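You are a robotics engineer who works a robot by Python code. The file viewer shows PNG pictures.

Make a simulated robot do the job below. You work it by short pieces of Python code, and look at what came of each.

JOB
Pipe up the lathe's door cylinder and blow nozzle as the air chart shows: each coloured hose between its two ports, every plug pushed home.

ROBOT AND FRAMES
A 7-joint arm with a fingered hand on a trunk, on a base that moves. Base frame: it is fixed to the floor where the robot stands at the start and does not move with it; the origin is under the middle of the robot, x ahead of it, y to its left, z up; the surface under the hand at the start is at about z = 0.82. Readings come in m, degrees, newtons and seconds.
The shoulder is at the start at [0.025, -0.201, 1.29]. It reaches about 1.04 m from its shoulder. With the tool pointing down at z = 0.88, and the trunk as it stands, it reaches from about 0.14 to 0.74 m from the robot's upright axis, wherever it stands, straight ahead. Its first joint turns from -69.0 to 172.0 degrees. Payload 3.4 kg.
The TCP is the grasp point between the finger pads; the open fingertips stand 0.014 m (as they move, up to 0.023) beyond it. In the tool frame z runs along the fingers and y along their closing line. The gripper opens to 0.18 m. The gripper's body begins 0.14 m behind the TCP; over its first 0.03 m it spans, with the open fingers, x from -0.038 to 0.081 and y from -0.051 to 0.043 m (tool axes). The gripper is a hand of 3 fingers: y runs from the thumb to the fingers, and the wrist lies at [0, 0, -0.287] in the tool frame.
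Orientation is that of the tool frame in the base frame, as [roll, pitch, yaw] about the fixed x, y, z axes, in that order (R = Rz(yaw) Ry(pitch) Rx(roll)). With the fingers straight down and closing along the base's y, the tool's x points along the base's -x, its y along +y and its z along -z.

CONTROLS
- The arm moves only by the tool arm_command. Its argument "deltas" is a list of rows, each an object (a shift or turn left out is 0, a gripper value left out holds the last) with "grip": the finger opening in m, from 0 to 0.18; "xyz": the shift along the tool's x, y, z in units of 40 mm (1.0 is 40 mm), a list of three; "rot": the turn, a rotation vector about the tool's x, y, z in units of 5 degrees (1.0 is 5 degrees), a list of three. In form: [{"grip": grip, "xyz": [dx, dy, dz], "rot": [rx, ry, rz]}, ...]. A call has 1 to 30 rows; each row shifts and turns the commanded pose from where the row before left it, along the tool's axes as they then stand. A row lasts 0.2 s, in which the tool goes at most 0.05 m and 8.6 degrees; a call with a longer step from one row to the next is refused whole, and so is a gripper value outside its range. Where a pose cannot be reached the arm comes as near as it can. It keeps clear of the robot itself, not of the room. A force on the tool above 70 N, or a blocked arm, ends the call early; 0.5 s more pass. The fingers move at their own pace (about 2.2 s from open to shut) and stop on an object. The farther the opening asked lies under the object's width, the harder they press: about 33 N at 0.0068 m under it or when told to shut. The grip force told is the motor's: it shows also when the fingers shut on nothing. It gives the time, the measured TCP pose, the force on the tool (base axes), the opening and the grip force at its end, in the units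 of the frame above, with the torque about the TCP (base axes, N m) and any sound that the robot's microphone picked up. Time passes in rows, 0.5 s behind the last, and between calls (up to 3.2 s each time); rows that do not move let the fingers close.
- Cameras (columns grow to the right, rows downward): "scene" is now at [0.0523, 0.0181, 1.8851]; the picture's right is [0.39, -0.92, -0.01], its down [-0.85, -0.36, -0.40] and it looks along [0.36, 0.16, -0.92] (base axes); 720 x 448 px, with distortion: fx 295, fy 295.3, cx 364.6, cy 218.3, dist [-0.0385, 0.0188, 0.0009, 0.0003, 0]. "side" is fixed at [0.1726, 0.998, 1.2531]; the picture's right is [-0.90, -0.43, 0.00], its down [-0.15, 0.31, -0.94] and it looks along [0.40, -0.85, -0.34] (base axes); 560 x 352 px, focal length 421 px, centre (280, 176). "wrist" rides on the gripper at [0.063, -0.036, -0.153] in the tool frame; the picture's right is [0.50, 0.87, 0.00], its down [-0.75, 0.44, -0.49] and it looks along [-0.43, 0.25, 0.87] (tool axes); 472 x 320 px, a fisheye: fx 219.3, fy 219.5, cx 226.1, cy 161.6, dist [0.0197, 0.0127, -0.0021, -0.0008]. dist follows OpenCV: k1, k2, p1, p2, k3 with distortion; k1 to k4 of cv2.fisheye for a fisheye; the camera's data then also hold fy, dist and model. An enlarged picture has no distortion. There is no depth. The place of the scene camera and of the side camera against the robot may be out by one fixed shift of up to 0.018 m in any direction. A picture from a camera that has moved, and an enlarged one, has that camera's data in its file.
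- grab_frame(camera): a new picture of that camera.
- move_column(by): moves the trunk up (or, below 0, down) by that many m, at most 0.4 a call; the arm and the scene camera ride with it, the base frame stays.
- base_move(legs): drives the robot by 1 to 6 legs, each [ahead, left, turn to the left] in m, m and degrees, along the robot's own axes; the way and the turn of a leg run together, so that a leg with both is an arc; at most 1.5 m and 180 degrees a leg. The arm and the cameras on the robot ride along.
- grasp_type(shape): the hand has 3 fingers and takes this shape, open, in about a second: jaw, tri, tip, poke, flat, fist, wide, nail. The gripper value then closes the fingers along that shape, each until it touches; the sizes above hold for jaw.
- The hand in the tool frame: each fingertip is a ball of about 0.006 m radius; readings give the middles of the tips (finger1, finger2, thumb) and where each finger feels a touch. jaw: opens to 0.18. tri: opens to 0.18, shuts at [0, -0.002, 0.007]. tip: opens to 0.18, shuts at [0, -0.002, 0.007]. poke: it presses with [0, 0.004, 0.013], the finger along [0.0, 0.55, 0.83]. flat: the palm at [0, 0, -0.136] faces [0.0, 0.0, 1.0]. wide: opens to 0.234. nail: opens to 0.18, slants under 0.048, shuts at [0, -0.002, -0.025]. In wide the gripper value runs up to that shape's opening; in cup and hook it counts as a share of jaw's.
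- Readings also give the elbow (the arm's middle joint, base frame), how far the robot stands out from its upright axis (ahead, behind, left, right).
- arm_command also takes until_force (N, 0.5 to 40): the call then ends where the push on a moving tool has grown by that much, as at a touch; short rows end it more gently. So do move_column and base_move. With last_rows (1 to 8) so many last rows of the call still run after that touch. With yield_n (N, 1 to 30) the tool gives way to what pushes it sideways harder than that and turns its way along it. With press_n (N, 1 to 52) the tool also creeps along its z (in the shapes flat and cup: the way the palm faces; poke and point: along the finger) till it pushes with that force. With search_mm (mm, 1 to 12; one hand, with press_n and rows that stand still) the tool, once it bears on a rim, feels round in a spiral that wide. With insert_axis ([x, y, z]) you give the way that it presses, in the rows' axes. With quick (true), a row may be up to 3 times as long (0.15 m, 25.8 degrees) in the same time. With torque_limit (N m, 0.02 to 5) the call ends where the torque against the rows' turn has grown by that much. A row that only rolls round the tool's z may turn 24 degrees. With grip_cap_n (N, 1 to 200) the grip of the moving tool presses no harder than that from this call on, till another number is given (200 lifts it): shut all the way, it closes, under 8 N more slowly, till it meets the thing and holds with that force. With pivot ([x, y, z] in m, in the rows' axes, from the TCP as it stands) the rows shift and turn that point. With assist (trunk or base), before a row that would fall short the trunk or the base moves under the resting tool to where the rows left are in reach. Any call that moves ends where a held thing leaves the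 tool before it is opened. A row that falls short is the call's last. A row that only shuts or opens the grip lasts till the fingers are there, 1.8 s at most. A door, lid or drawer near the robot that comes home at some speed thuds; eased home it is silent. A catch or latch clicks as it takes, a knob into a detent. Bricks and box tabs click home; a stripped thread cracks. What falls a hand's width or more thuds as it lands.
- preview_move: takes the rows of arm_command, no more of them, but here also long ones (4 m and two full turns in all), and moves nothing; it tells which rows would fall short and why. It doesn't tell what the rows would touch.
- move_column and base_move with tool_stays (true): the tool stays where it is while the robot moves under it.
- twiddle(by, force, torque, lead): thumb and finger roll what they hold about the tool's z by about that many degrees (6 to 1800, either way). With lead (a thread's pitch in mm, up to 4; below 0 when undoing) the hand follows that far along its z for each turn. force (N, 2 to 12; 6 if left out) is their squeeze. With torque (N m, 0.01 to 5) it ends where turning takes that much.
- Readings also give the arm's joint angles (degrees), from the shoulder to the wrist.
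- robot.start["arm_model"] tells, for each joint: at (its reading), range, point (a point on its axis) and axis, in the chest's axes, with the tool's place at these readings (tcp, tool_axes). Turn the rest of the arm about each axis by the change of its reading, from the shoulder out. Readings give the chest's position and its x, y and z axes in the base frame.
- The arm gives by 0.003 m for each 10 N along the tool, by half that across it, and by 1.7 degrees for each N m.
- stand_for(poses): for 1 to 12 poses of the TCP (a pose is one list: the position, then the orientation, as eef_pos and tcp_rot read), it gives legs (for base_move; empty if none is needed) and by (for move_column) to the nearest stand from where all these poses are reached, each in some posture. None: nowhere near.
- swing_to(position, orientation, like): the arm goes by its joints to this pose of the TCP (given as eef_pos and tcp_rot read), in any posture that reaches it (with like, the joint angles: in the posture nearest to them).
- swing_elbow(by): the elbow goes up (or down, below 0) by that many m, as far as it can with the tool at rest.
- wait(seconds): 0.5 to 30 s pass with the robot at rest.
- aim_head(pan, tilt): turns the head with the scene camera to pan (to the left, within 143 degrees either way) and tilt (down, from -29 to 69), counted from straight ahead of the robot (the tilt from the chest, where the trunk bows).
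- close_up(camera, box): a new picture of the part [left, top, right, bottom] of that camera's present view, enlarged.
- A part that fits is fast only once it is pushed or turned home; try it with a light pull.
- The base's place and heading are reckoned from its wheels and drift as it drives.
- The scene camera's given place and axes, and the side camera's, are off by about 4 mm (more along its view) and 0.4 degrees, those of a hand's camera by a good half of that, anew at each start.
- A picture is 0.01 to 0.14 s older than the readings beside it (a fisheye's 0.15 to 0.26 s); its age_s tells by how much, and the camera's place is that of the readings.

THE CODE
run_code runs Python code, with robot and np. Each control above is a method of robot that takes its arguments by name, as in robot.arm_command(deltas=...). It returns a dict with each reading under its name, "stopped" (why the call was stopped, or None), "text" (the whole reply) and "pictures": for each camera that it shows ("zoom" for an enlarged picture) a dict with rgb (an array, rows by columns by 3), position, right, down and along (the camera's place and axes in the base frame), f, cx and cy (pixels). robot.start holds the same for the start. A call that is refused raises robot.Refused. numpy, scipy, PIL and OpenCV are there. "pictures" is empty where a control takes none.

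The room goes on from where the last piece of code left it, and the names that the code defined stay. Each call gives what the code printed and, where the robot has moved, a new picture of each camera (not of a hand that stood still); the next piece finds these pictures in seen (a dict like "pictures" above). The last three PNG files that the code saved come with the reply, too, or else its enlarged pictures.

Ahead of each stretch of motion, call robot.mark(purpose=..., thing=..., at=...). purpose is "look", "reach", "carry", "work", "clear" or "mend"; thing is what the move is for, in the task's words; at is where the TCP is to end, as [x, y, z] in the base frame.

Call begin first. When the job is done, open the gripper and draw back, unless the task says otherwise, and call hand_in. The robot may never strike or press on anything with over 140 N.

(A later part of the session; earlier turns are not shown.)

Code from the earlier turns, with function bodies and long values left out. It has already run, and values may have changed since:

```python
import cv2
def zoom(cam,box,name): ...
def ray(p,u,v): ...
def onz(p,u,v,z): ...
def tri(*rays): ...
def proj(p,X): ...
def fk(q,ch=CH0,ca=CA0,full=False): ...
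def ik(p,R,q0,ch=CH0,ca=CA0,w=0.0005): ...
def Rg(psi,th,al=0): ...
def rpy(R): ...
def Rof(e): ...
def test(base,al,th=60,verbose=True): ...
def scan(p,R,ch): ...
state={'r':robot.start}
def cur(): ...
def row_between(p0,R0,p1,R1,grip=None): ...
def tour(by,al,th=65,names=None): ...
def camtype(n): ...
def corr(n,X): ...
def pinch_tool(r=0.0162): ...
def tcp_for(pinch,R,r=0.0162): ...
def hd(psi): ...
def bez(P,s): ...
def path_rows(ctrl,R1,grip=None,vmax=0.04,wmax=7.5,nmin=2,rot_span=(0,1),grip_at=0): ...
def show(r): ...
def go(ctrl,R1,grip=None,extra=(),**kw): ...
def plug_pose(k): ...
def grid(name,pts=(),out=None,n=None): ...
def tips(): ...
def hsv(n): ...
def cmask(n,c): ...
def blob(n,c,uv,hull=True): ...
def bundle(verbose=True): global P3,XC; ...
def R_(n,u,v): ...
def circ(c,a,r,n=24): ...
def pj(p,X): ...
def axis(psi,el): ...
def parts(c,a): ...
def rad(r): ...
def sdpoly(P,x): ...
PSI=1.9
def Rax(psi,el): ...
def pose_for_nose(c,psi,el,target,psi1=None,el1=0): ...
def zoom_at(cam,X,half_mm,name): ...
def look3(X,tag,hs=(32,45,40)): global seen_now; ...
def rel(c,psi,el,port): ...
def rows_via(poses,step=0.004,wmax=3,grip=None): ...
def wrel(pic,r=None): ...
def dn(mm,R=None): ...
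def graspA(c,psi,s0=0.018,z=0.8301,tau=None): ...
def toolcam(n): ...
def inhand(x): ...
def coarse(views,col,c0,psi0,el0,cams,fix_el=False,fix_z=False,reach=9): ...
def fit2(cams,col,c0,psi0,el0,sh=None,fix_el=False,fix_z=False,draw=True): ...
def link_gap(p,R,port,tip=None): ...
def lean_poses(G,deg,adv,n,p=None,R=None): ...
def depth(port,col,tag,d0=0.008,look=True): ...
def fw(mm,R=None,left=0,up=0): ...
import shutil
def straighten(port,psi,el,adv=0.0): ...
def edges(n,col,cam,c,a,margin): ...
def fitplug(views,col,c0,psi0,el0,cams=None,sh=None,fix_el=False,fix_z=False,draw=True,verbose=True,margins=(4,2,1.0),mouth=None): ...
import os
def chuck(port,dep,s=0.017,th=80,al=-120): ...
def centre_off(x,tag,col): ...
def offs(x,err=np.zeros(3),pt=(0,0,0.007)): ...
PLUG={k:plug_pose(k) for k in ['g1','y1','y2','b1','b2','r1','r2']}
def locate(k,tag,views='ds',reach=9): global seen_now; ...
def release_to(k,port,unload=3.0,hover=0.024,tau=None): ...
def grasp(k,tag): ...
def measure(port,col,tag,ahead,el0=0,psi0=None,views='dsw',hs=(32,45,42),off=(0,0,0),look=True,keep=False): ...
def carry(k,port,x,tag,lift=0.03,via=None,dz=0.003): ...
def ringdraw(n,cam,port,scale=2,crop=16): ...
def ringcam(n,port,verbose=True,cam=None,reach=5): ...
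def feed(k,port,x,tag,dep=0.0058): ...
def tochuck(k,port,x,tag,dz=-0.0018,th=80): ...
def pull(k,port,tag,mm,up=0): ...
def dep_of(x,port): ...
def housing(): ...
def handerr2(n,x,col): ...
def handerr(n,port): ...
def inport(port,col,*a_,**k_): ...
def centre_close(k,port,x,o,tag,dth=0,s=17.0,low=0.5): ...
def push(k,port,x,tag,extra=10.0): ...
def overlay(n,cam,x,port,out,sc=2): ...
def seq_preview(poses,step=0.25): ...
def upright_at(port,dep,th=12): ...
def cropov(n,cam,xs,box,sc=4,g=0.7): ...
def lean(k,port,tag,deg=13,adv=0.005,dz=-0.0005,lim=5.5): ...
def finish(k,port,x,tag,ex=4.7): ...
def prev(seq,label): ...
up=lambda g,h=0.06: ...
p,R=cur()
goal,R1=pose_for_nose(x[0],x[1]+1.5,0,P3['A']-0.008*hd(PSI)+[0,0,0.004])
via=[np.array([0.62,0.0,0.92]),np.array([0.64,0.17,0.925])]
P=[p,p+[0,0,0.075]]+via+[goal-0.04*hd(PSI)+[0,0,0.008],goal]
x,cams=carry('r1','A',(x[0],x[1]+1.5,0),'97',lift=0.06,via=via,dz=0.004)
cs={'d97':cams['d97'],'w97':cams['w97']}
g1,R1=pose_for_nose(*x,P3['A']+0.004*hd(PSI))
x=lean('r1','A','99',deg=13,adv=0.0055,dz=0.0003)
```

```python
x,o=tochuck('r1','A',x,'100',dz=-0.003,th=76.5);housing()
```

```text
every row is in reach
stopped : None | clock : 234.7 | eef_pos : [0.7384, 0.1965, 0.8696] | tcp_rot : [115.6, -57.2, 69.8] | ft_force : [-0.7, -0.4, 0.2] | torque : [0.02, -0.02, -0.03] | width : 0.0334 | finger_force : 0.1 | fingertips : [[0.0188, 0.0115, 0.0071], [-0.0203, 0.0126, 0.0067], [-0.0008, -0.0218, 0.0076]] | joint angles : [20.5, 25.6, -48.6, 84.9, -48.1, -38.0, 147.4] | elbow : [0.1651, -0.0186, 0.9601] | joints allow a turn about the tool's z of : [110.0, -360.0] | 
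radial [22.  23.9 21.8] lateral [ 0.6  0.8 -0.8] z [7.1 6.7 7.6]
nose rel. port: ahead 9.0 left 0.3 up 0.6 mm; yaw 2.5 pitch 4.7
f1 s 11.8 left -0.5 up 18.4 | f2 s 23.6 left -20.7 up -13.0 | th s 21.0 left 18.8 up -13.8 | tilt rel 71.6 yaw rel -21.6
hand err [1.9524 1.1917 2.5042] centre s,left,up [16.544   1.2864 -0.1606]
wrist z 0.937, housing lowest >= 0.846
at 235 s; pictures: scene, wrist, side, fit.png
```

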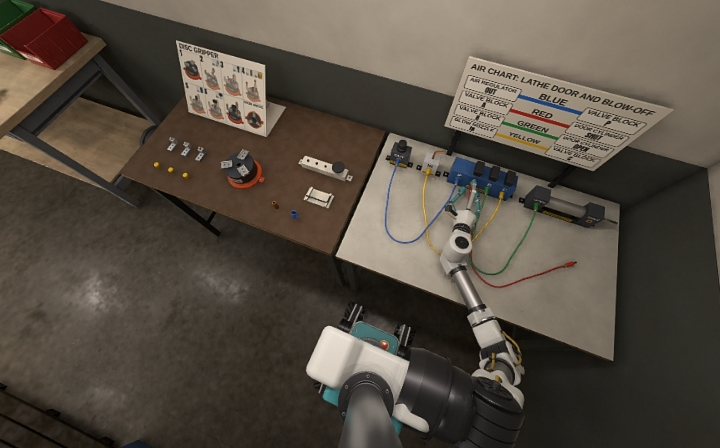

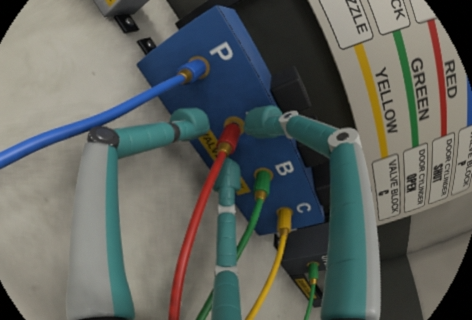

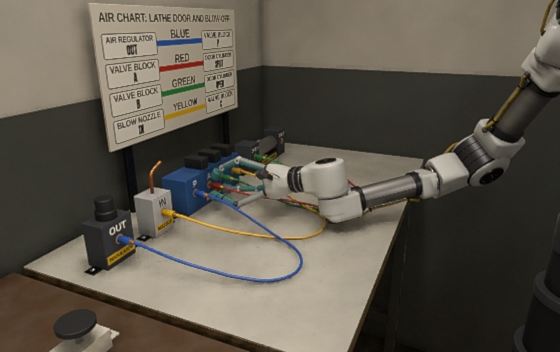

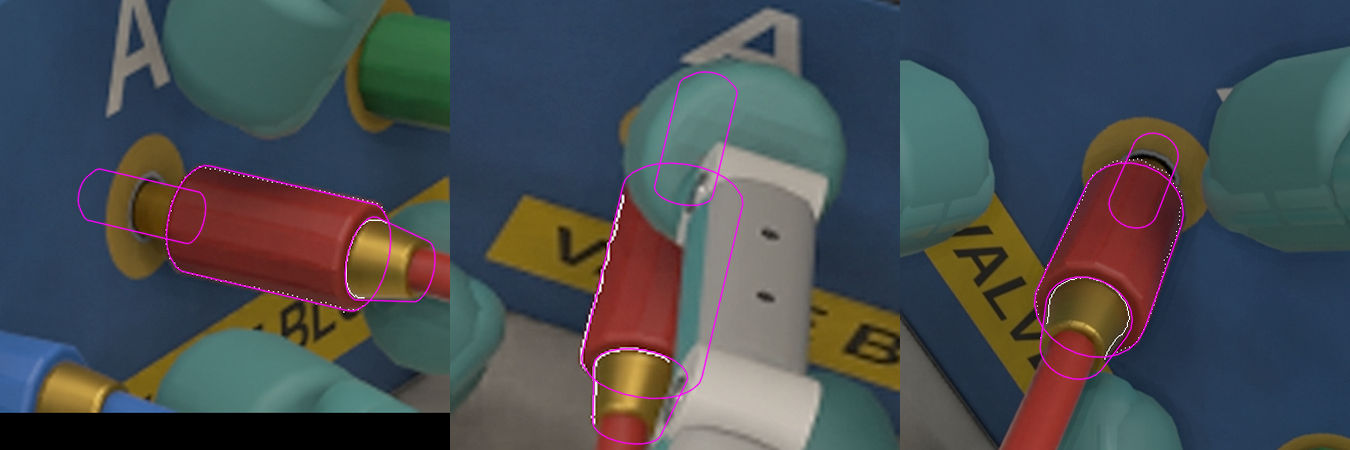

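```python
x=centre_close('r1','A',x,np.array(o)+[0,0.2,0],'101')
```

```text
stopped : None | clock : 236.3 | eef_pos : [0.7393, 0.1956, 0.8709] | tcp_rot : [115.6, -57.3, 69.9] | ft_force : [1.4, 0.4, 0.5] | mean force : [-0.14, -0.12, 0.14] | torque : [0.02, -0.04, 0.01] | width : 0.0118 | finger_force : 15.3 | fingertips : [[0.0091, 0.0053, 0.0053], [-0.0122, 0.008, 0.0066], [-0.0007, -0.0086, 0.0067]] | touch : [[0.0056, 0.0034, 0.007], [-0.0077, 0.0052, 0.006], [-0.0012, -0.0061, 0.0062]] | joint angles : [20.4, 25.8, -48.5, 85.0, -48.2, -37.7, 147.5] | elbow : [0.1672, -0.0175, 0.9593] | joints allow a turn about the tool's z of : [110.0, -360.0] | 
radial [10.5 14.6  8.6] lateral [ 0.   0.8 -0.7] z [5.3 6.6 6.7]
nose rel. port: ahead 9.1 left 0.3 up 0.6 mm; yaw 3.8 pitch 4.2
f1 s 16.4 left -0.1 up 9.0 | f2 s 21.2 left -12.9 up -7.6 | th s 19.3 left 7.2 up -6.2 | tilt rel 71.9 yaw rel -17.8
at 236 s; pictures: scene, wrist, side, fit.png
```

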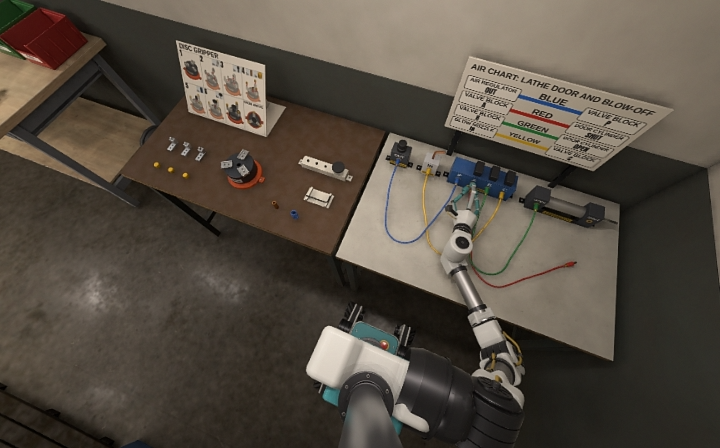

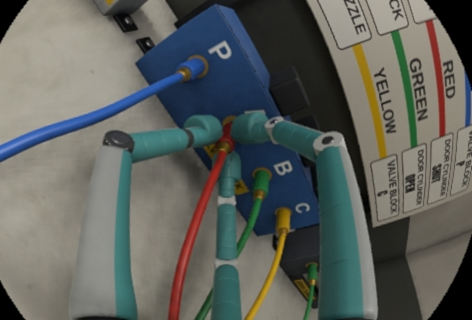

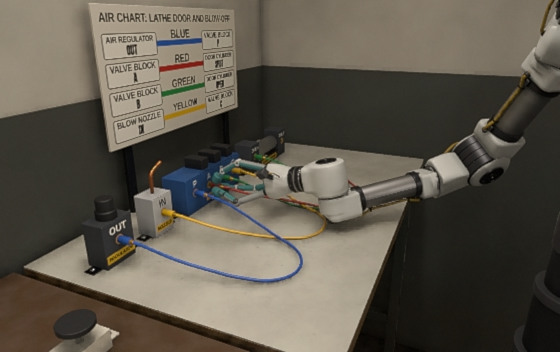

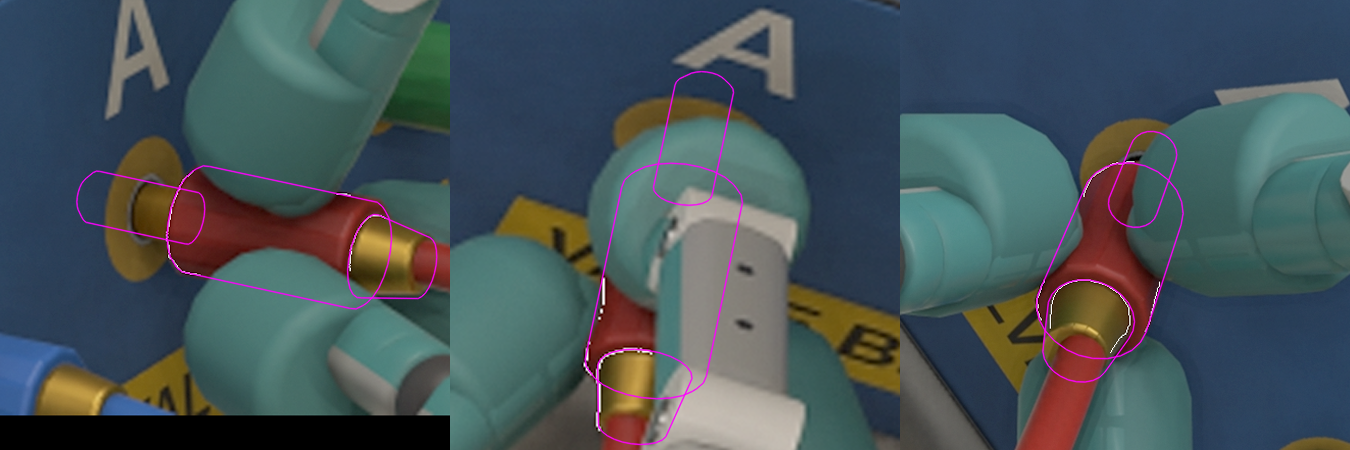

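```python
x=finish('r1','A',x,'102')
```

```text
stopped : None | clock : 238.7 | eef_pos : [0.7484, 0.198, 0.873] | tcp_rot : [115.7, -57.3, 69.9] | ft_force : [-16.9, -1.0, 2.0] | mean force : [-16.07, -0.1, 2.24] | torque : [-0.02, -0.04, -0.06] | width : 0.0144 | finger_force : 22.2 | fingertips : [[0.0079, 0.0047, 0.0051], [-0.0121, 0.0063, 0.0064], [-0.0004, -0.0072, 0.0048]] | touch : [[0.0051, 0.0038, 0.0065], [-0.0096, 0.0051, 0.0067], [-0.001, -0.0051, 0.0044]] | joint angles : [21.7, 24.5, -48.2, 82.7, -47.9, -36.8, 147.2] | elbow : [0.1731, -0.0083, 0.9601] | joints allow a turn about the tool's z of : [130.0, -360.0] | heard : snap | 
radial [ 9.2 13.6  7.2] lateral [ 0.1 -0.6 -0.4] z [5.1 6.4 4.8]
nose rel. port: ahead 15.8 left 0.5 up 0.6 mm; yaw 2.4 pitch 2.9
f1 s 14.5 left 0.9 up 9.0 | f2 s 18.4 left -10.4 up -7.2 | th s 18.2 left 7.2 up -3.5 | tilt rel 73.4 yaw rel -21.7
stopped : None | clock : 240.2 | eef_pos : [0.745, 0.1977, 0.8711] | tcp_rot : [115.4, -57.4, 70.1] | ft_force : [9.3, 2.6, 0.3] | mean force : [8.6, 1.91, 0.12] | torque : [0.0, -0.01, -0.01] | width : 0.0134 | finger_force : 22.1 | fingertips : [[0.0094, 0.0044, 0.0065], [-0.0102, 0.0074, 0.0065], [0.0001, -0.0076, 0.0055]] | touch : [[0.005, 0.0042, 0.0067], [-0.0088, 0.0056, 0.0061], [-0.0007, -0.005, 0.0061]] | joint angles : [20.8, 24.9, -47.7, 84.0, -48.3, -36.9, 147.0] | elbow : [0.1698, -0.0132, 0.9592] | joints allow a turn about the tool's z of : [110.0, -360.0] | 
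radial [10.3 12.5  7.6] lateral [-0.9  1.3  0.1] z [6.5 6.5 5.5]
nose rel. port: ahead 15.5 left 0.6 up 0.4 mm; yaw 3.3 pitch 2.3
f1 s 16.1 left 2.1 up 7.8 | f2 s 21.0 left -10.1 up -7.0 | th s 20.5 left 8.1 up -5.4 | tilt rel 74.0 yaw rel -18.0
at 240 s; pictures: scene, wrist, side, fit0.png, fit.png
```

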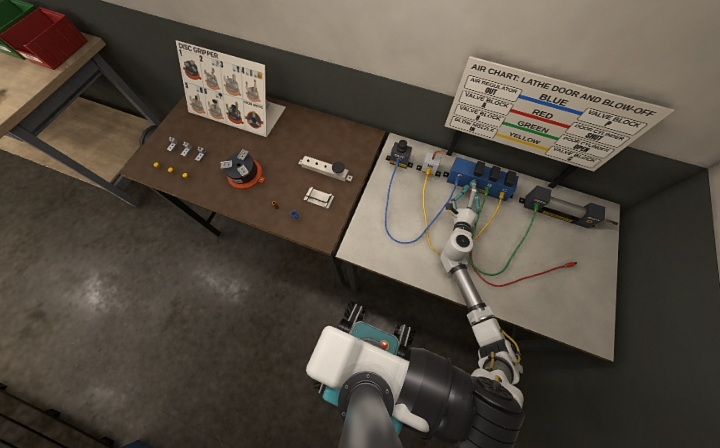

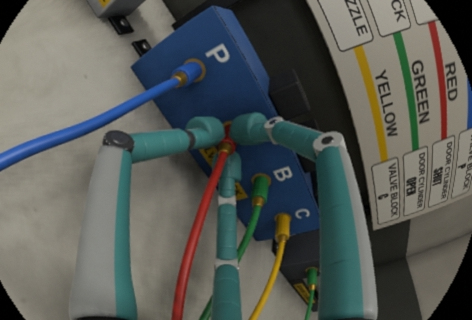

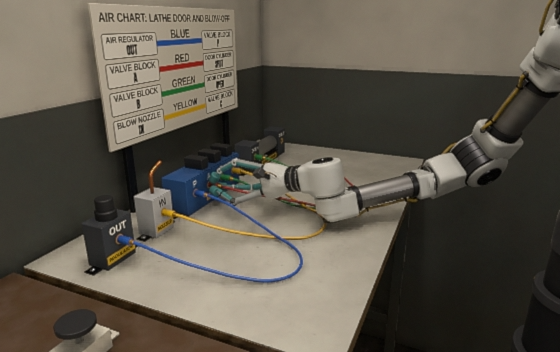

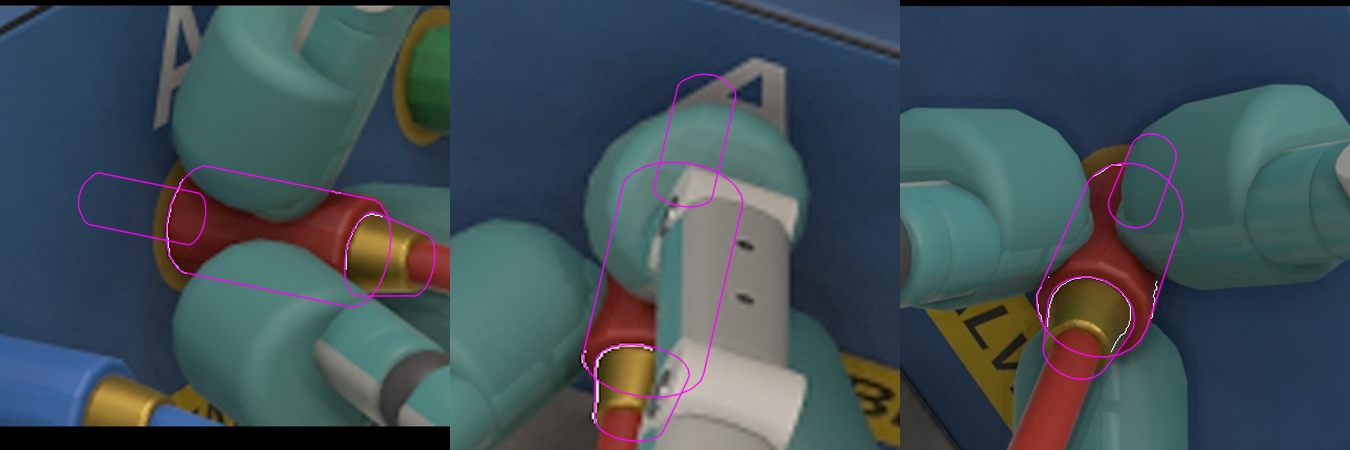

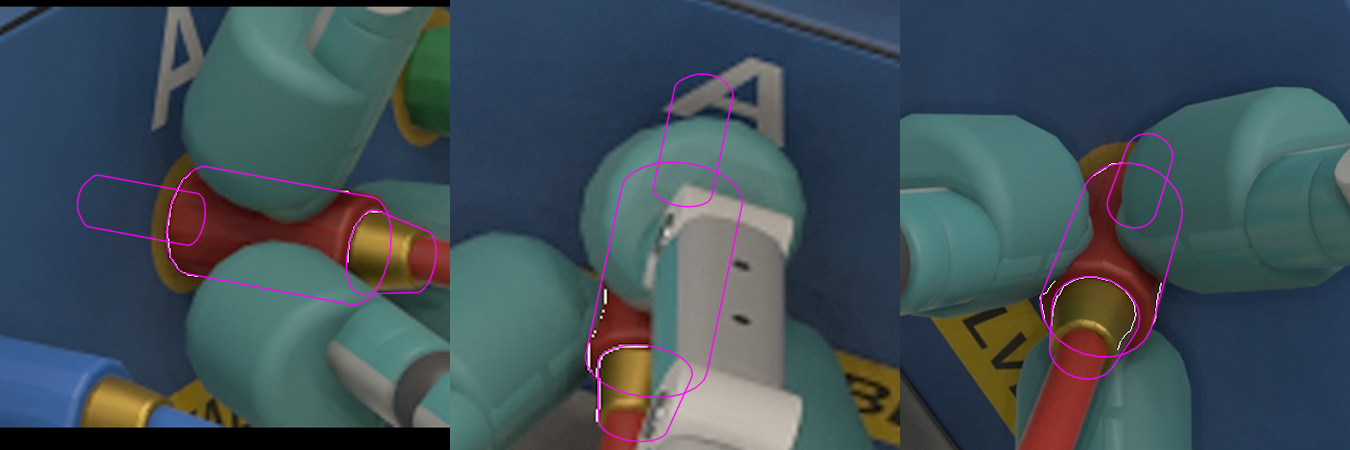

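```python
os.remove('fit0.png')
zoom('scene',[550,252,590,277],'sq');ps_=corr('sq',XC)
m=cmask('sq','r').astype(np.uint8);m=cv2.morphologyEx(m,cv2.MORPH_OPEN,np.ones((33,33),np.uint8));v,u=np.nonzero(m)
c2=onz(ps_,u.mean(),v.mean(),0.8298);print(u.mean(),v.mean(),c2)
PLUG['r2']=(c2,-45);x=locate('r2','103',views='s');x=locate('r2','104',views='ds')
```

```text
371.1660335549224 222.994301994302 [ 0.6071 -0.2368  0.8298]
plug [ 0.6047 -0.2335  0.8298] psi -52.4 el 0.0 shifts [-0. -0.] n [260] cost 9.6
plug [ 0.6047 -0.2335  0.8298] psi -52.5 el 0.0 shifts [-0. -0. -0. -0.] n [0, 258] cost 9.4
at 240 s; pictures: sq.png, fit.png
```

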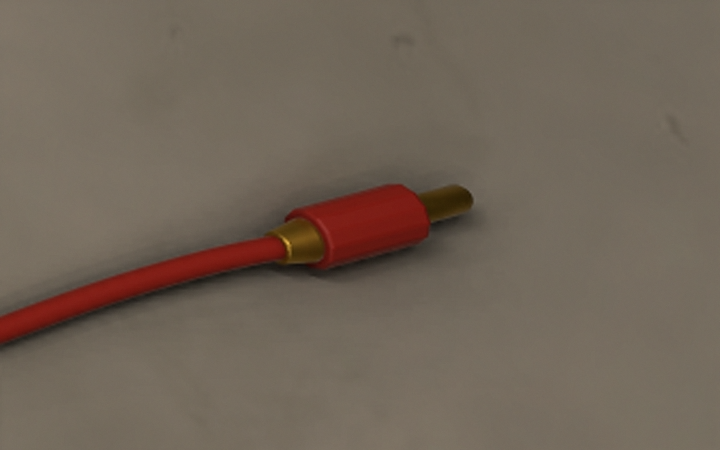

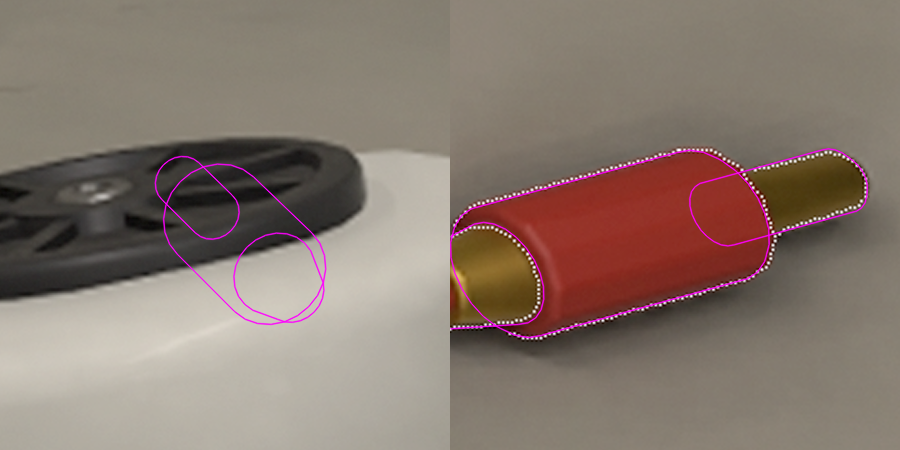

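```python
g2_=graspA(*PLUG['r2'])
for dy in (0.14,0.18,0.22):
    sh_=lambda g:(g[0]+[0,dy,0],g[1])
    s=[up(g2_,0.1),g2_,up(g2_,0.04),upright_at('SHUT',-0.008),upright_at('SHUT',0.02,13),upright_at('SHUT',0.008,26),chuck('SHUT',0.008,th=77),chuck('SHUT',0.025,th=77)]
    prev([sh_(g) for g in s],'dy %.2f'%dy)
    gx=graspA(PLUG['r2'][0],PLUG['r2'][1]-10);prev([sh_(up(gx,0.1)),sh_(gx)],'  10 deg margin')
r=state['r'];print([k for k in r]);print(r['text'][-900:])
```

```text
dy 0.14 : every row is in reach | 
  10 deg margin : every row is in reach | 
dy 0.18 : every row is in reach | 
  10 deg margin : every row is in reach | 
dy 0.22 : every row is in reach | 
  10 deg margin : every row is in reach | 
['stopped', 'text', 'clock', 'eef_pos', 'tcp_rot', 'ft_force', 'mean force', 'torque', 'width', 'finger_force', 'shape', 'fingertips', 'touch', 'joint angles', 'elbow', "joints allow a turn about the tool's z of", 'trunk travel left (down, up)', 'robot x, y, heading', 'stands out', 'chest position', 'chest axes', 'head pan, tilt', 'pictures']
clock: 240.2
eef_pos: [0.745, 0.1977, 0.8711]
tcp_rot: [115.4, -57.4, 70.1]
ft_force: [9.3, 2.6, 0.3]
mean force: [8.6, 1.91, 0.12]
torque: [0.0, -0.01, -0.01]
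width: 0.0134
finger_force: 22.1
shape: jaw
fingertips: [[0.0094, 0.0044, 0.0065], [-0.0102, 0.0074, 0.0065], [0.0001, -0.0076, 0.0055]]
touch: [[0.005, 0.0042, 0.0067], [-0.0088, 0.0056, 0.0061], [-0.0007, -0.005, 0.0061]]
joint angles: [20.8, 24.9, -47.7, 84.0, -48.3, -36.9, 147.0]
elbow: [0.1698, -0.0132, 0.9592]
joints allow a turn about the tool's z of: [110.0, -360.0]
trunk travel left (down, up): [-0.395, 0.148]
robot x, y, heading: [0.0021, 0.3318, 0.3]
stands out: [0.761, 0.261, 0.25, 0.431]
chest position: [0.0112, 0.3256, 1.2871]
chest axes: [[0.9998, 0.0026, -0.0201], [-0.0025, 1.0, 0.0028], [0.0201, -0.0028, 0.9998]]
head pan, tilt: [22.9, 66.5]
at 240 s; pictures: scene, wrist, side
```

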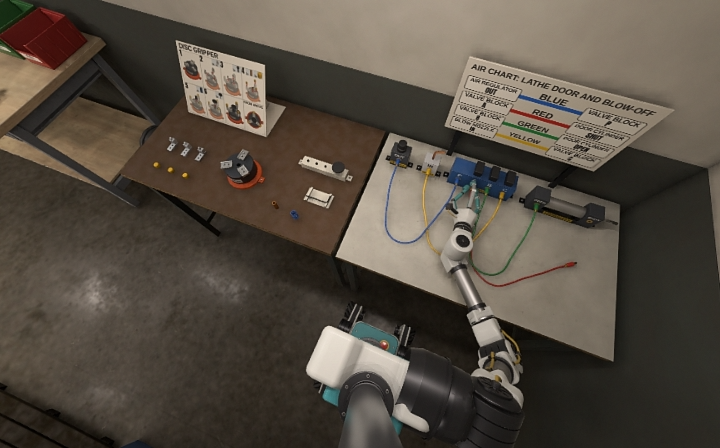

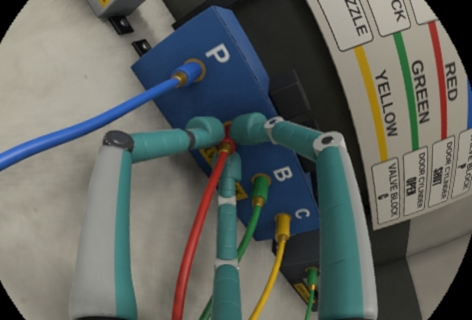

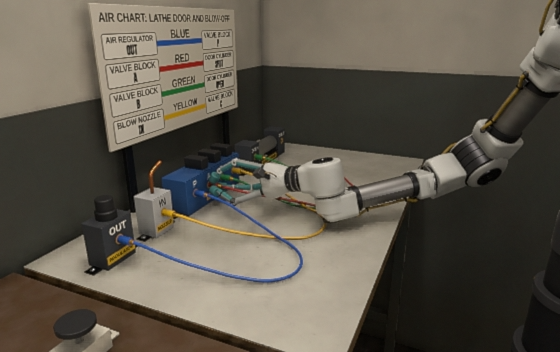

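```python
DY=0.18
c,psi=PLUG['r2'];goal,R1=graspA(c,psi);mid=goal+[0,DY,0.07];p,R=cur();a=hd(PSI)
robot.mark(purpose='clear',thing='plug in port A',at=[float(v) for v in p])
r=robot.arm_command(deltas=[dict(fw(3.0),grip=0.033)]);state['r']=r
p,R=cur()
ctrl=[p-0.015*a+[0,0,0.045],p-0.07*a+[0,0,0.075],mid+[0.01,0.09,0.015],mid]
rows=path_rows(ctrl,R1,0.033,rot_span=(0.12,0.95),wmax=8.3)
t=robot.preview_move(deltas=rows)['text'];print(t.split('\n')[0])
if 'every row' in t:
    robot.mark(purpose='reach',thing='red hose plug',at=[float(v) for v in goal])
    r=go(ctrl,R1,0.033,rot_span=(0.12,0.95),wmax=8.3)
    if r['stopped'] is None:
        r=robot.base_move(legs=[[0,-DY,0]]);state['r']=r;show(r);print(r['robot x, y, heading'],cur()[0])
```

```text
every row is in reach
stopped : None | clock : 245.5 | eef_pos : [0.5957, -0.0529, 0.9066] | tcp_rot : [-179.9, -11.9, -52.5] | ft_force : [1.0, -0.2, 0.6] | torque : [0.03, -0.05, 0.01] | width : 0.0336 | finger_force : 0.0 | fingertips : [[0.0198, 0.0108, 0.0063], [-0.0203, 0.0123, 0.0071], [0.0002, -0.0231, 0.007]] | joint angles : [38.9, -4.5, 15.5, 90.0, -23.2, -114.9, 119.9] | elbow : [0.2893, 0.1507, 1.0047] | joints allow a turn about the tool's z of : [70.0, -290.0] | 
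  rows 19 err mm [-1.1 -1.5 -0.3] rot err [ 0.14 -0.02 -0.03]
stopped : None | clock : 247.7 | eef_pos : [0.5988, -0.2369, 0.9059] | tcp_rot : [179.9, -11.8, -52.2] | ft_force : [-0.7, 0.5, 0.7] | torque : [0.02, -0.01, -0.01] | width : 0.0336 | finger_force : 0.0 | fingertips : [[0.0198, 0.0108, 0.0063], [-0.0203, 0.0123, 0.0071], [0.0002, -0.0231, 0.007]] | joint angles : [38.9, -4.4, 15.4, 90.0, -23.2, -114.9, 120.0] | elbow : [0.2885, -0.0345, 1.0053] | 
[-0.0009, 0.1431, 0.4] [ 0.5988 -0.2369  0.9059]
at 248 s; pictures: scene, wrist, side
```

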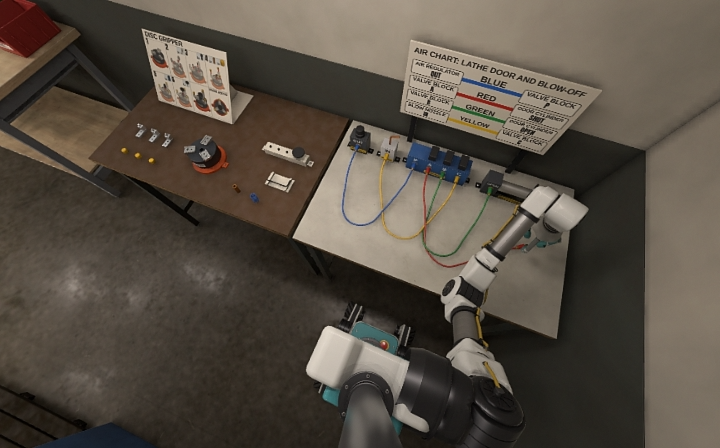

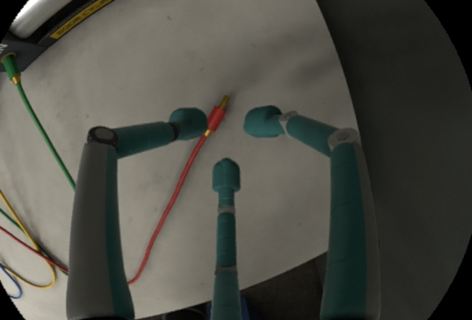

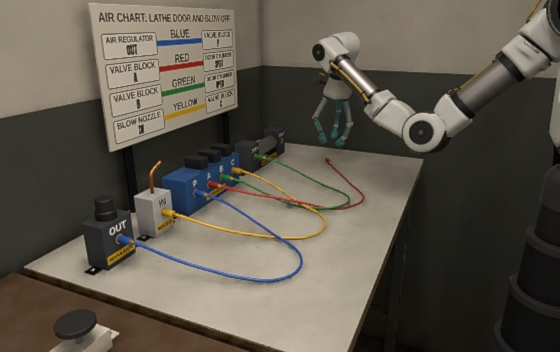

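```python
seen_now={cam:robot.grab_frame(camera=cam)['pictures'][cam] for cam in ('side','scene','wrist')}
for pt in ('A','B','P','OPEN','OUT','SHUT'):
    n='sR1'+pt;zoom_at('scene',P3[pt],40,n);os.remove(n+'.png')
    try:ringcam(n,pt,reach=8)
    except Exception as e:print(pt,e)
x=locate('r2','105',views='d');print(x);shutil.copy('fit.png','fit0.png')
PLUG['r2']=(c,psi)
x=locate('r2','106',views='w');inhand(x)
```

```text
sR1A ring shift mm [0.33 0.46] score 0.35
sR1B ring shift mm [0.11 0.13] score 0.42
sR1P ring shift mm [ 0.52 -0.21] score 0.35
sR1OPEN ring shift mm [-0.02 -0.25] score 0.42
sR1OUT ring shift mm [ 0.16 -0.48] score 0.40
SHUT ring hidden 0.00
plug [ 0.6059 -0.2345  0.8298] psi -53.0 el 0.0 shifts [-0. -0.] n [282] cost 9.4
(array([ 0.6059, -0.2345,  0.8298]), np.float64(-52.97112282192768), np.float64(0.0012657684916212789))
plug [ 0.6091 -0.2363  0.8298] psi -53.0 el -0.0 shifts [-0.  0.] n [244] cost 3.7
f1 s -2.1 left -19.1 up 74.0 | f2 s 37.0 left -21.1 up 65.0 | th s 17.4 left 14.6 up 69.2 | tilt rel 11.8 yaw rel -0.8
at 248 s; pictures: fit0.png, fit.png
```

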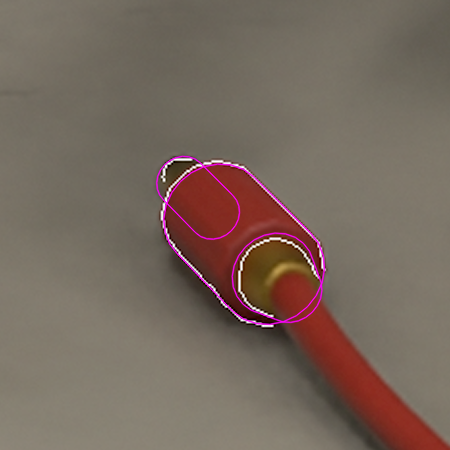

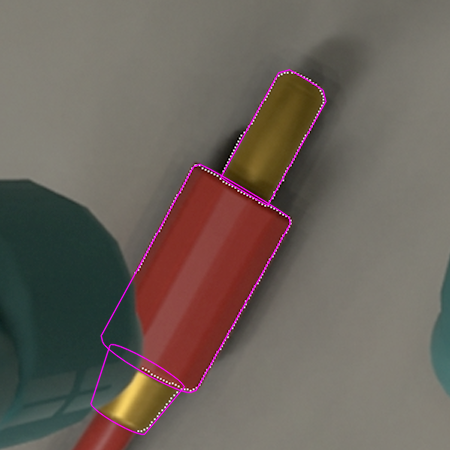

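```python
os.remove('fit0.png')
c,psi=PLUG['r2'];c=c+[-0.0007,0.0004,0];goal,R1=graspA(c,psi)
robot.mark(purpose='reach',thing='red hose plug',at=[float(v) for v in goal])
r=go([goal+[0,0,0.024]],R1,0.033,vmax=0.018,extra=[{'xyz':[0,0,0]}]);print(rad(r))
x=locate('r2','107',views='w');inhand(x)
```

```text
stopped : None | clock : 249.6 | eef_pos : [0.6005, -0.2347, 0.863] | tcp_rot : [-179.9, -11.8, -52.6] | ft_force : [0.4, -0.3, 0.0] | torque : [0.02, 0.01, -0.01] | width : 0.0336 | finger_force : 0.0 | fingertips : [[0.0198, 0.0108, 0.0063], [-0.0203, 0.0123, 0.0071], [0.0002, -0.0231, 0.007]] | joint angles : [36.0, -5.3, 16.4, 87.2, -22.8, -109.3, 121.7] | elbow : [0.2719, -0.027, 0.9921] | joints allow a turn about the tool's z of : [70.0, -360.0] | 
  rows 5 err mm [ 0.  -0.9  2.1] rot err [0.22 0.04 0.42]
radial [22.5 23.7 23.1] lateral [-0.5  0.5  0.2] z [6.3 7.1 7. ]
plug [ 0.6079 -0.2361  0.8298] psi -52.7 el -0.0 shifts [0. 0.] n [232] cost 5.1
f1 s -2.1 left -15.8 up 31.1 | f2 s 37.0 left -17.4 up 22.1 | th s 17.0 left 18.0 up 26.4 | tilt rel 11.8 yaw rel -0.1
at 250 s; pictures: scene, wrist, side, fit.png
```

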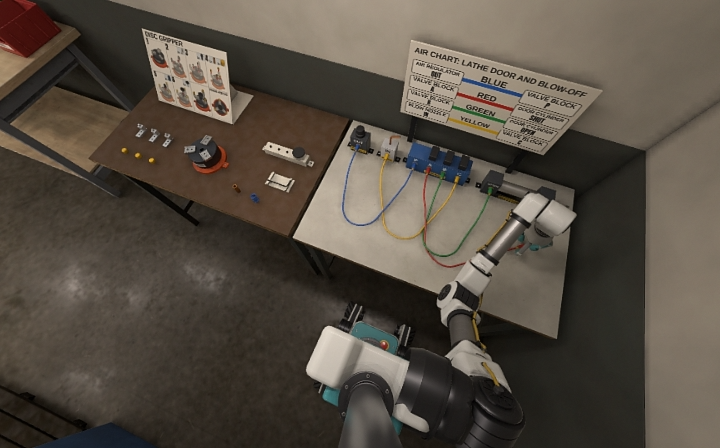

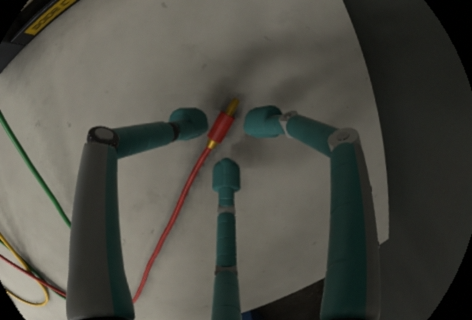

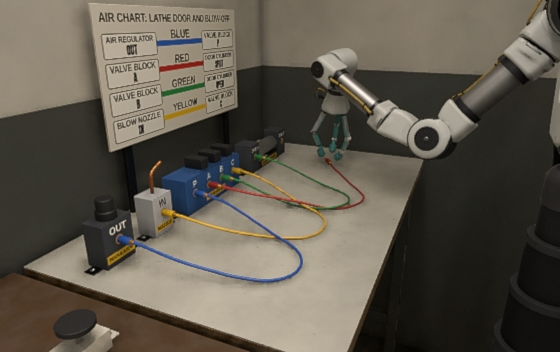

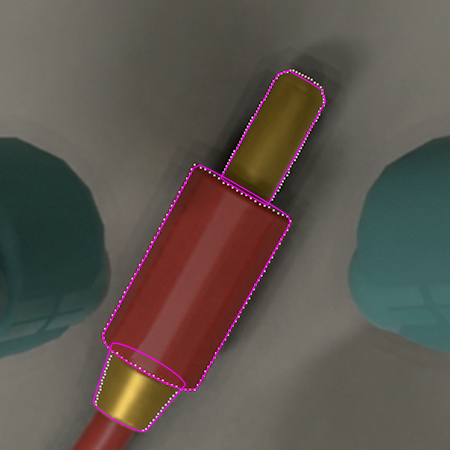

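```python
x=grasp('r2','108')
```

```text
stopped : stopped in row 9: the force on the tool changed by as much as was asked; the commanded pose now lies on the row's line, as far along as the tool got | clock : 252.0 | eef_pos : [0.6004, -0.2332, 0.8378] | tcp_rot : [179.9, -12.3, -53.1] | ft_force : [0.1, 0.4, 1.0] | torque : [0.0, 0.01, 0.01] | width : 0.0289 | finger_force : 0.0 | fingertips : [[0.0179, 0.0093, 0.0077], [-0.0178, 0.0102, 0.0075], [0.0001, -0.0213, 0.007]] | touch : [None, [-0.0203, 0.0065, 0.0151], None] | joint angles : [34.4, -5.7, 16.7, 85.8, -23.0, -106.0, 122.8] | elbow : [0.2653, -0.026, 0.9844] | joints allow a turn about the tool's z of : [70.0, -360.0] | stopped in row 9 : the force on the tool changed by as much as was asked; the commanded pose now lies on the row's line, as far along as the tool got | 
radial [20.2 20.5 21.3] lateral [-0.9 -0.1  0.1] z [7.7 7.5 7. ]
stopped : None | clock : 254.2 | eef_pos : [0.6003, -0.2341, 0.8389] | tcp_rot : [179.9, -12.4, -53.2] | ft_force : [-1.0, 0.5, 3.7] | mean force : [-0.84, 0.05, 3.64] | torque : [0.02, -0.03, -0.03] | width : 0.0162 | finger_force : 6.0 | fingertips : [[0.0103, 0.007, 0.0061], [-0.0094, 0.0065, 0.0072], [0.0003, -0.0141, 0.0075]] | touch : [[0.0098, 0.0038, 0.0096], [-0.0077, 0.0036, 0.0076], [0.0004, -0.0105, 0.008]] | joint angles : [34.2, -5.7, 16.8, 85.7, -23.0, -105.7, 122.9] | elbow : [0.2631, -0.026, 0.9874] | joints allow a turn about the tool's z of : [70.0, -360.0] | 
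radial [12.4 11.4 14.1] lateral [0.9 0.9 0.3] z [6.1 7.2 7.5]
plug [ 0.6075 -0.237   0.8298] psi -49.2 el -0.0 shifts [-0.  0.] n [293] cost 6.3
f1 s 9.1 left -11.4 up 5.4 | f2 s 28.0 left -9.5 up 0.1 | th s 17.0 left 10.3 up 1.8 | tilt rel 12.4 yaw rel 4.1
at 254 s; pictures: scene, wrist, side, fit.png
```

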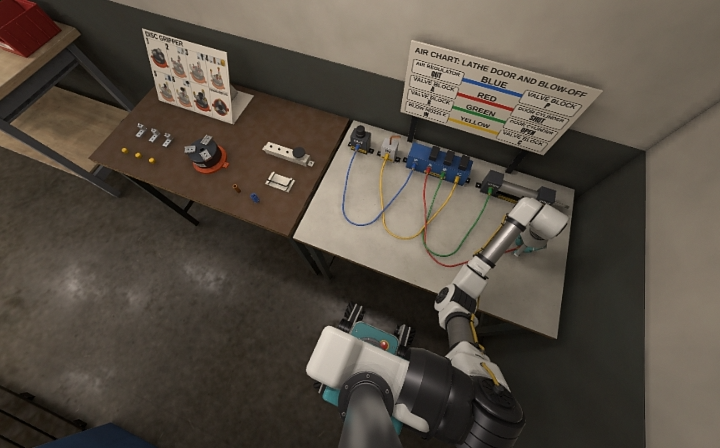

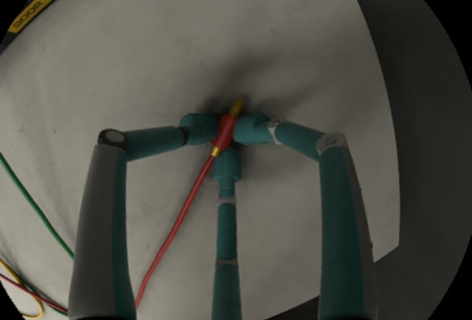

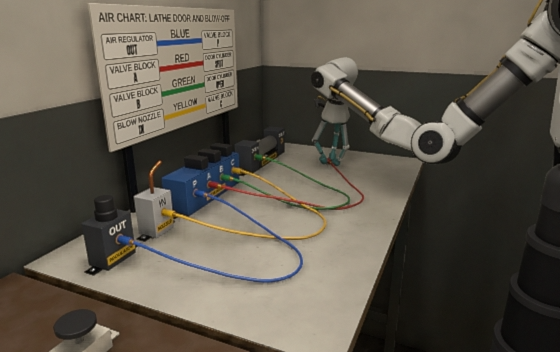

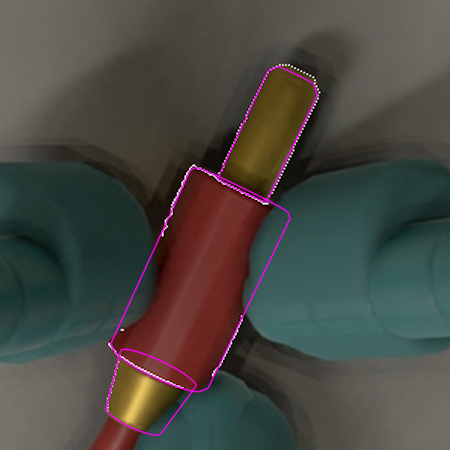

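```python
x,cams=carry('r2','SHUT',(x[0],x[1]-0.5,0),'109',lift=0.03,dz=0.0035)
if x is not None:
    overlay('w109',cams['w109'],x,'SHUT','ow.png');overlay('d109',cams['d109'],x,'SHUT','od.png')
```

```text
every row is in reach
stopped : stopped in row 13: the held thing left the tool; the commanded pose is now the measured one | clock : 257.2 | eef_pos : [0.6889, -0.256, 0.8822] | tcp_rot : [180.0, -12.4, -15.6] | ft_force : [0.1, -0.2, 0.8] | torque : [-0.01, -0.02, -0.02] | width : 0.0 | finger_force : 1.3 | fingertips : [[0.0058, 0.0029, 0.0073], [-0.006, 0.0028, 0.0081], [0.0005, -0.0066, 0.0076]] | joint angles : [45.6, 4.3, 12.4, 71.9, -6.8, -103.7, 91.3] | elbow : [0.3199, -0.0947, 1.0371] | joints allow a turn about the tool's z of : [100.0, -310.0] | stopped in row 13 : the held thing left the tool; the commanded pose is now the measured one | 
  rows 18 err mm [-53.2   6.8  -2.8] rot err [  0.1   -0.01 -14.  ]
radial [6.5 6.6 6.6] lateral [-0.4 -0.6  0.5] z [7.3 8.1 7.6]
d109 ring shift mm [-0.33 -0.46] score 0.68
s109 no ring
w109 ring shift mm [1.74 0.14] score 0.73
plug [ 0.7488 -0.2589  0.8724] psi 1.9 el 0.0 shifts [0. 0. 0. 0. 0. 0.] n [0, 0, 0] cost 0.0
nose rel. port: ahead -8.0 left 0.0 up 0.0 mm; yaw 0.0 pitch 0.0
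f1 s 66.8 left -0.0 up 3.9 | f2 s 77.6 left 3.5 up 0.6 | th s 68.8 left 10.6 up 2.5 | tilt rel 11.8 yaw rel 17.9
at 257 s; pictures: scene, wrist, side, fit.png, ow.png, od.png
```

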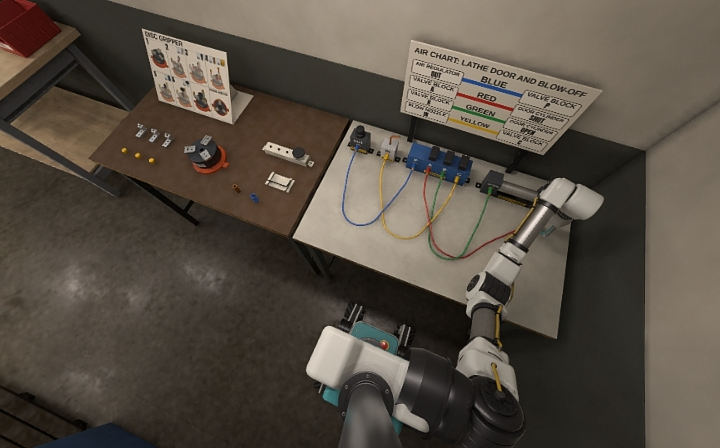

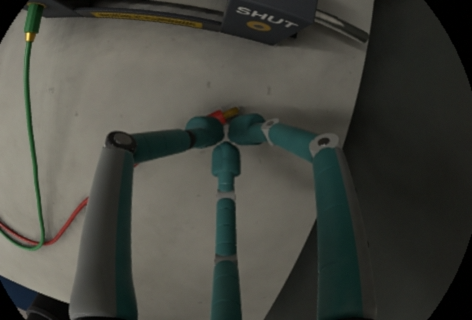

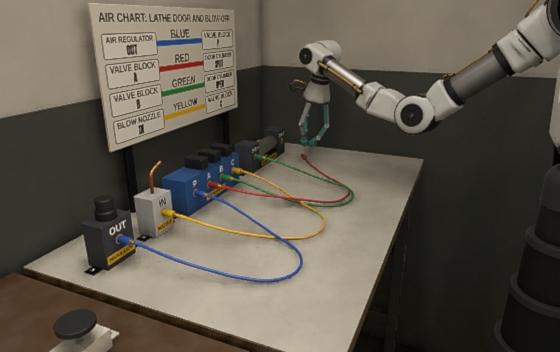

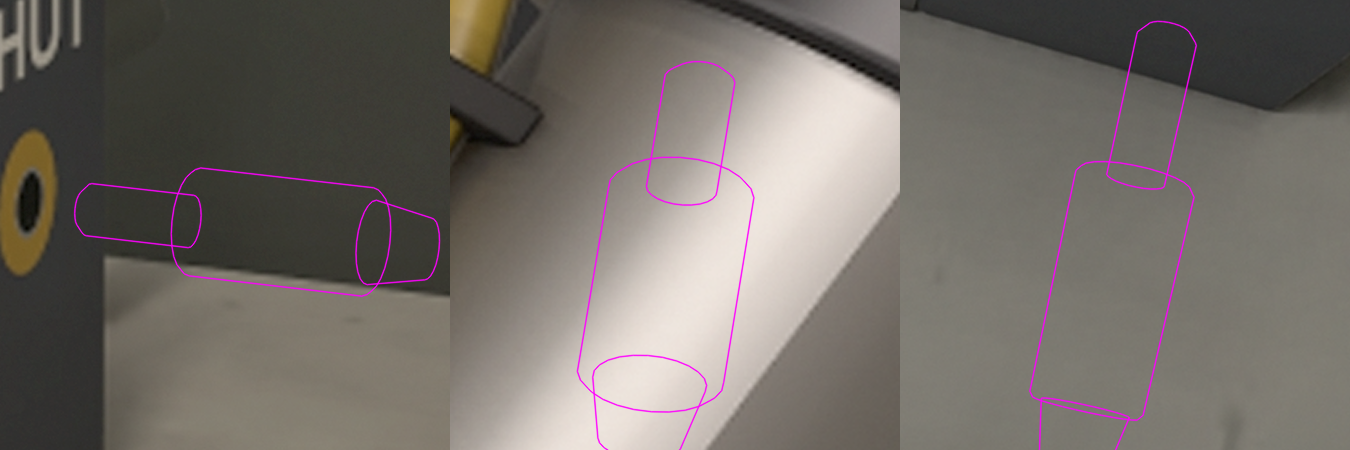

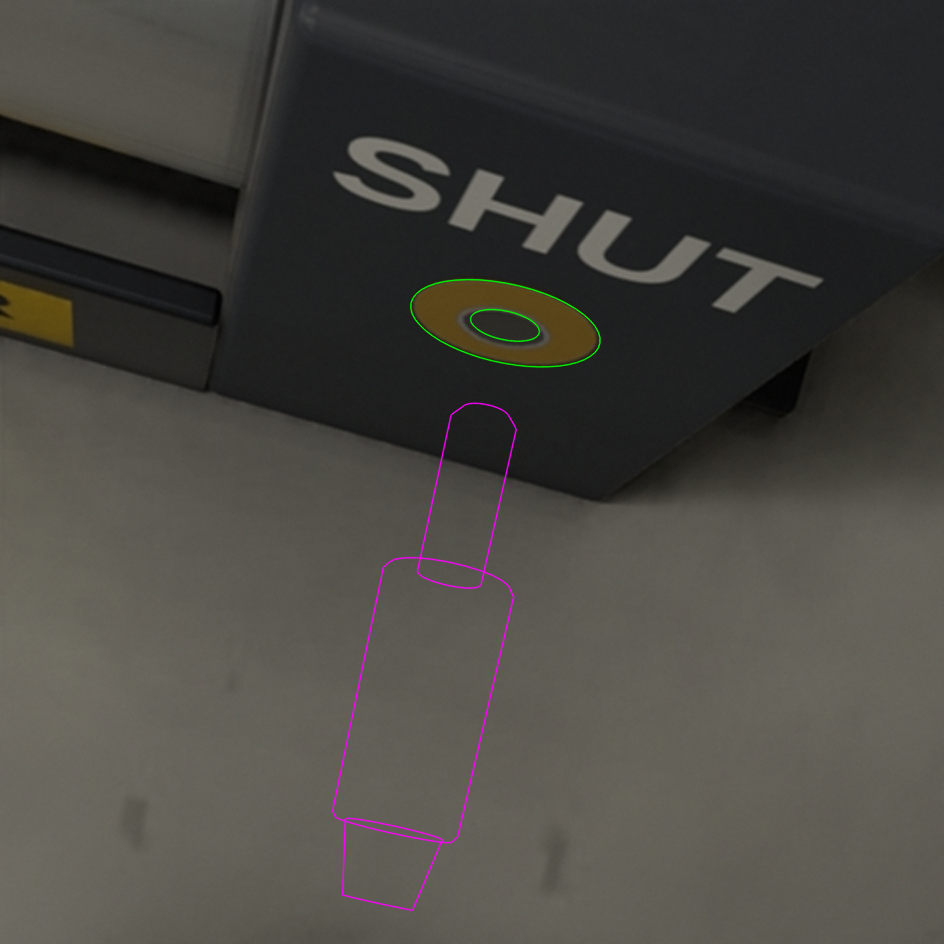

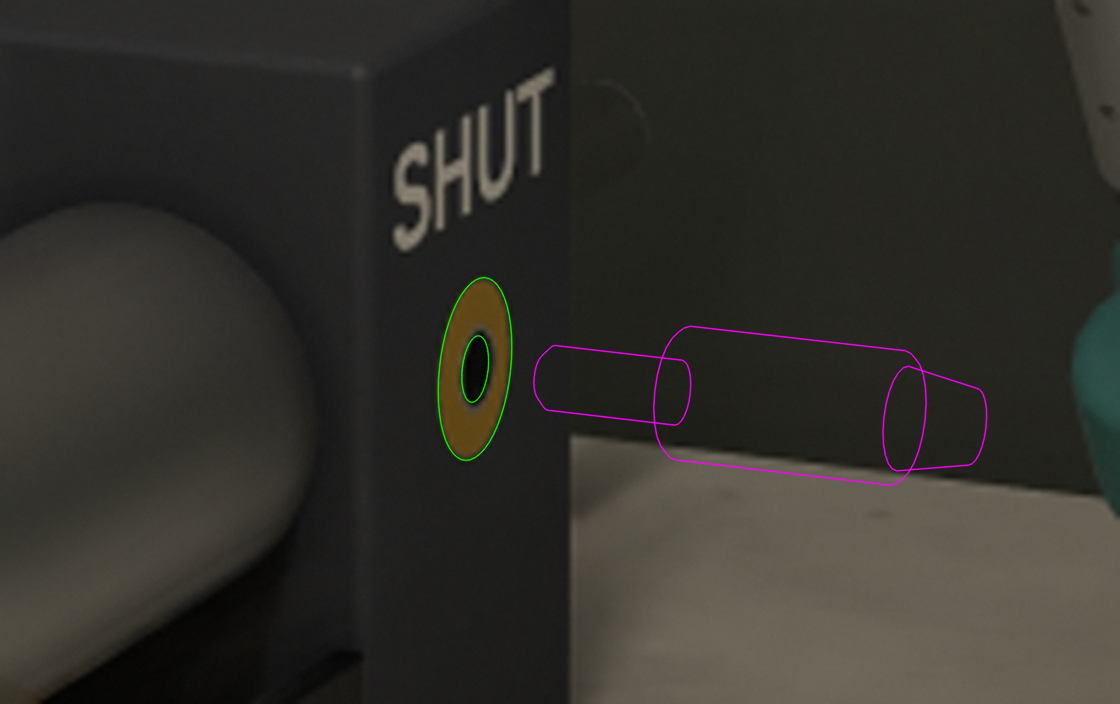

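```python
for f in ('ow.png','od.png','fit.png'):os.remove(f)
print(state['r']['stands out'],state['r'].get('heard'))
zoom('side',[290,148,320,167],'dq');zoom('side',[195,135,375,248],'dq2');zoom('scene',[405,160,575,266],'sq2')
```

```text
[0.743, 0.26, 0.252, 0.449] None
at 257 s; pictures: dq.png, dq2.png, sq2.png
```

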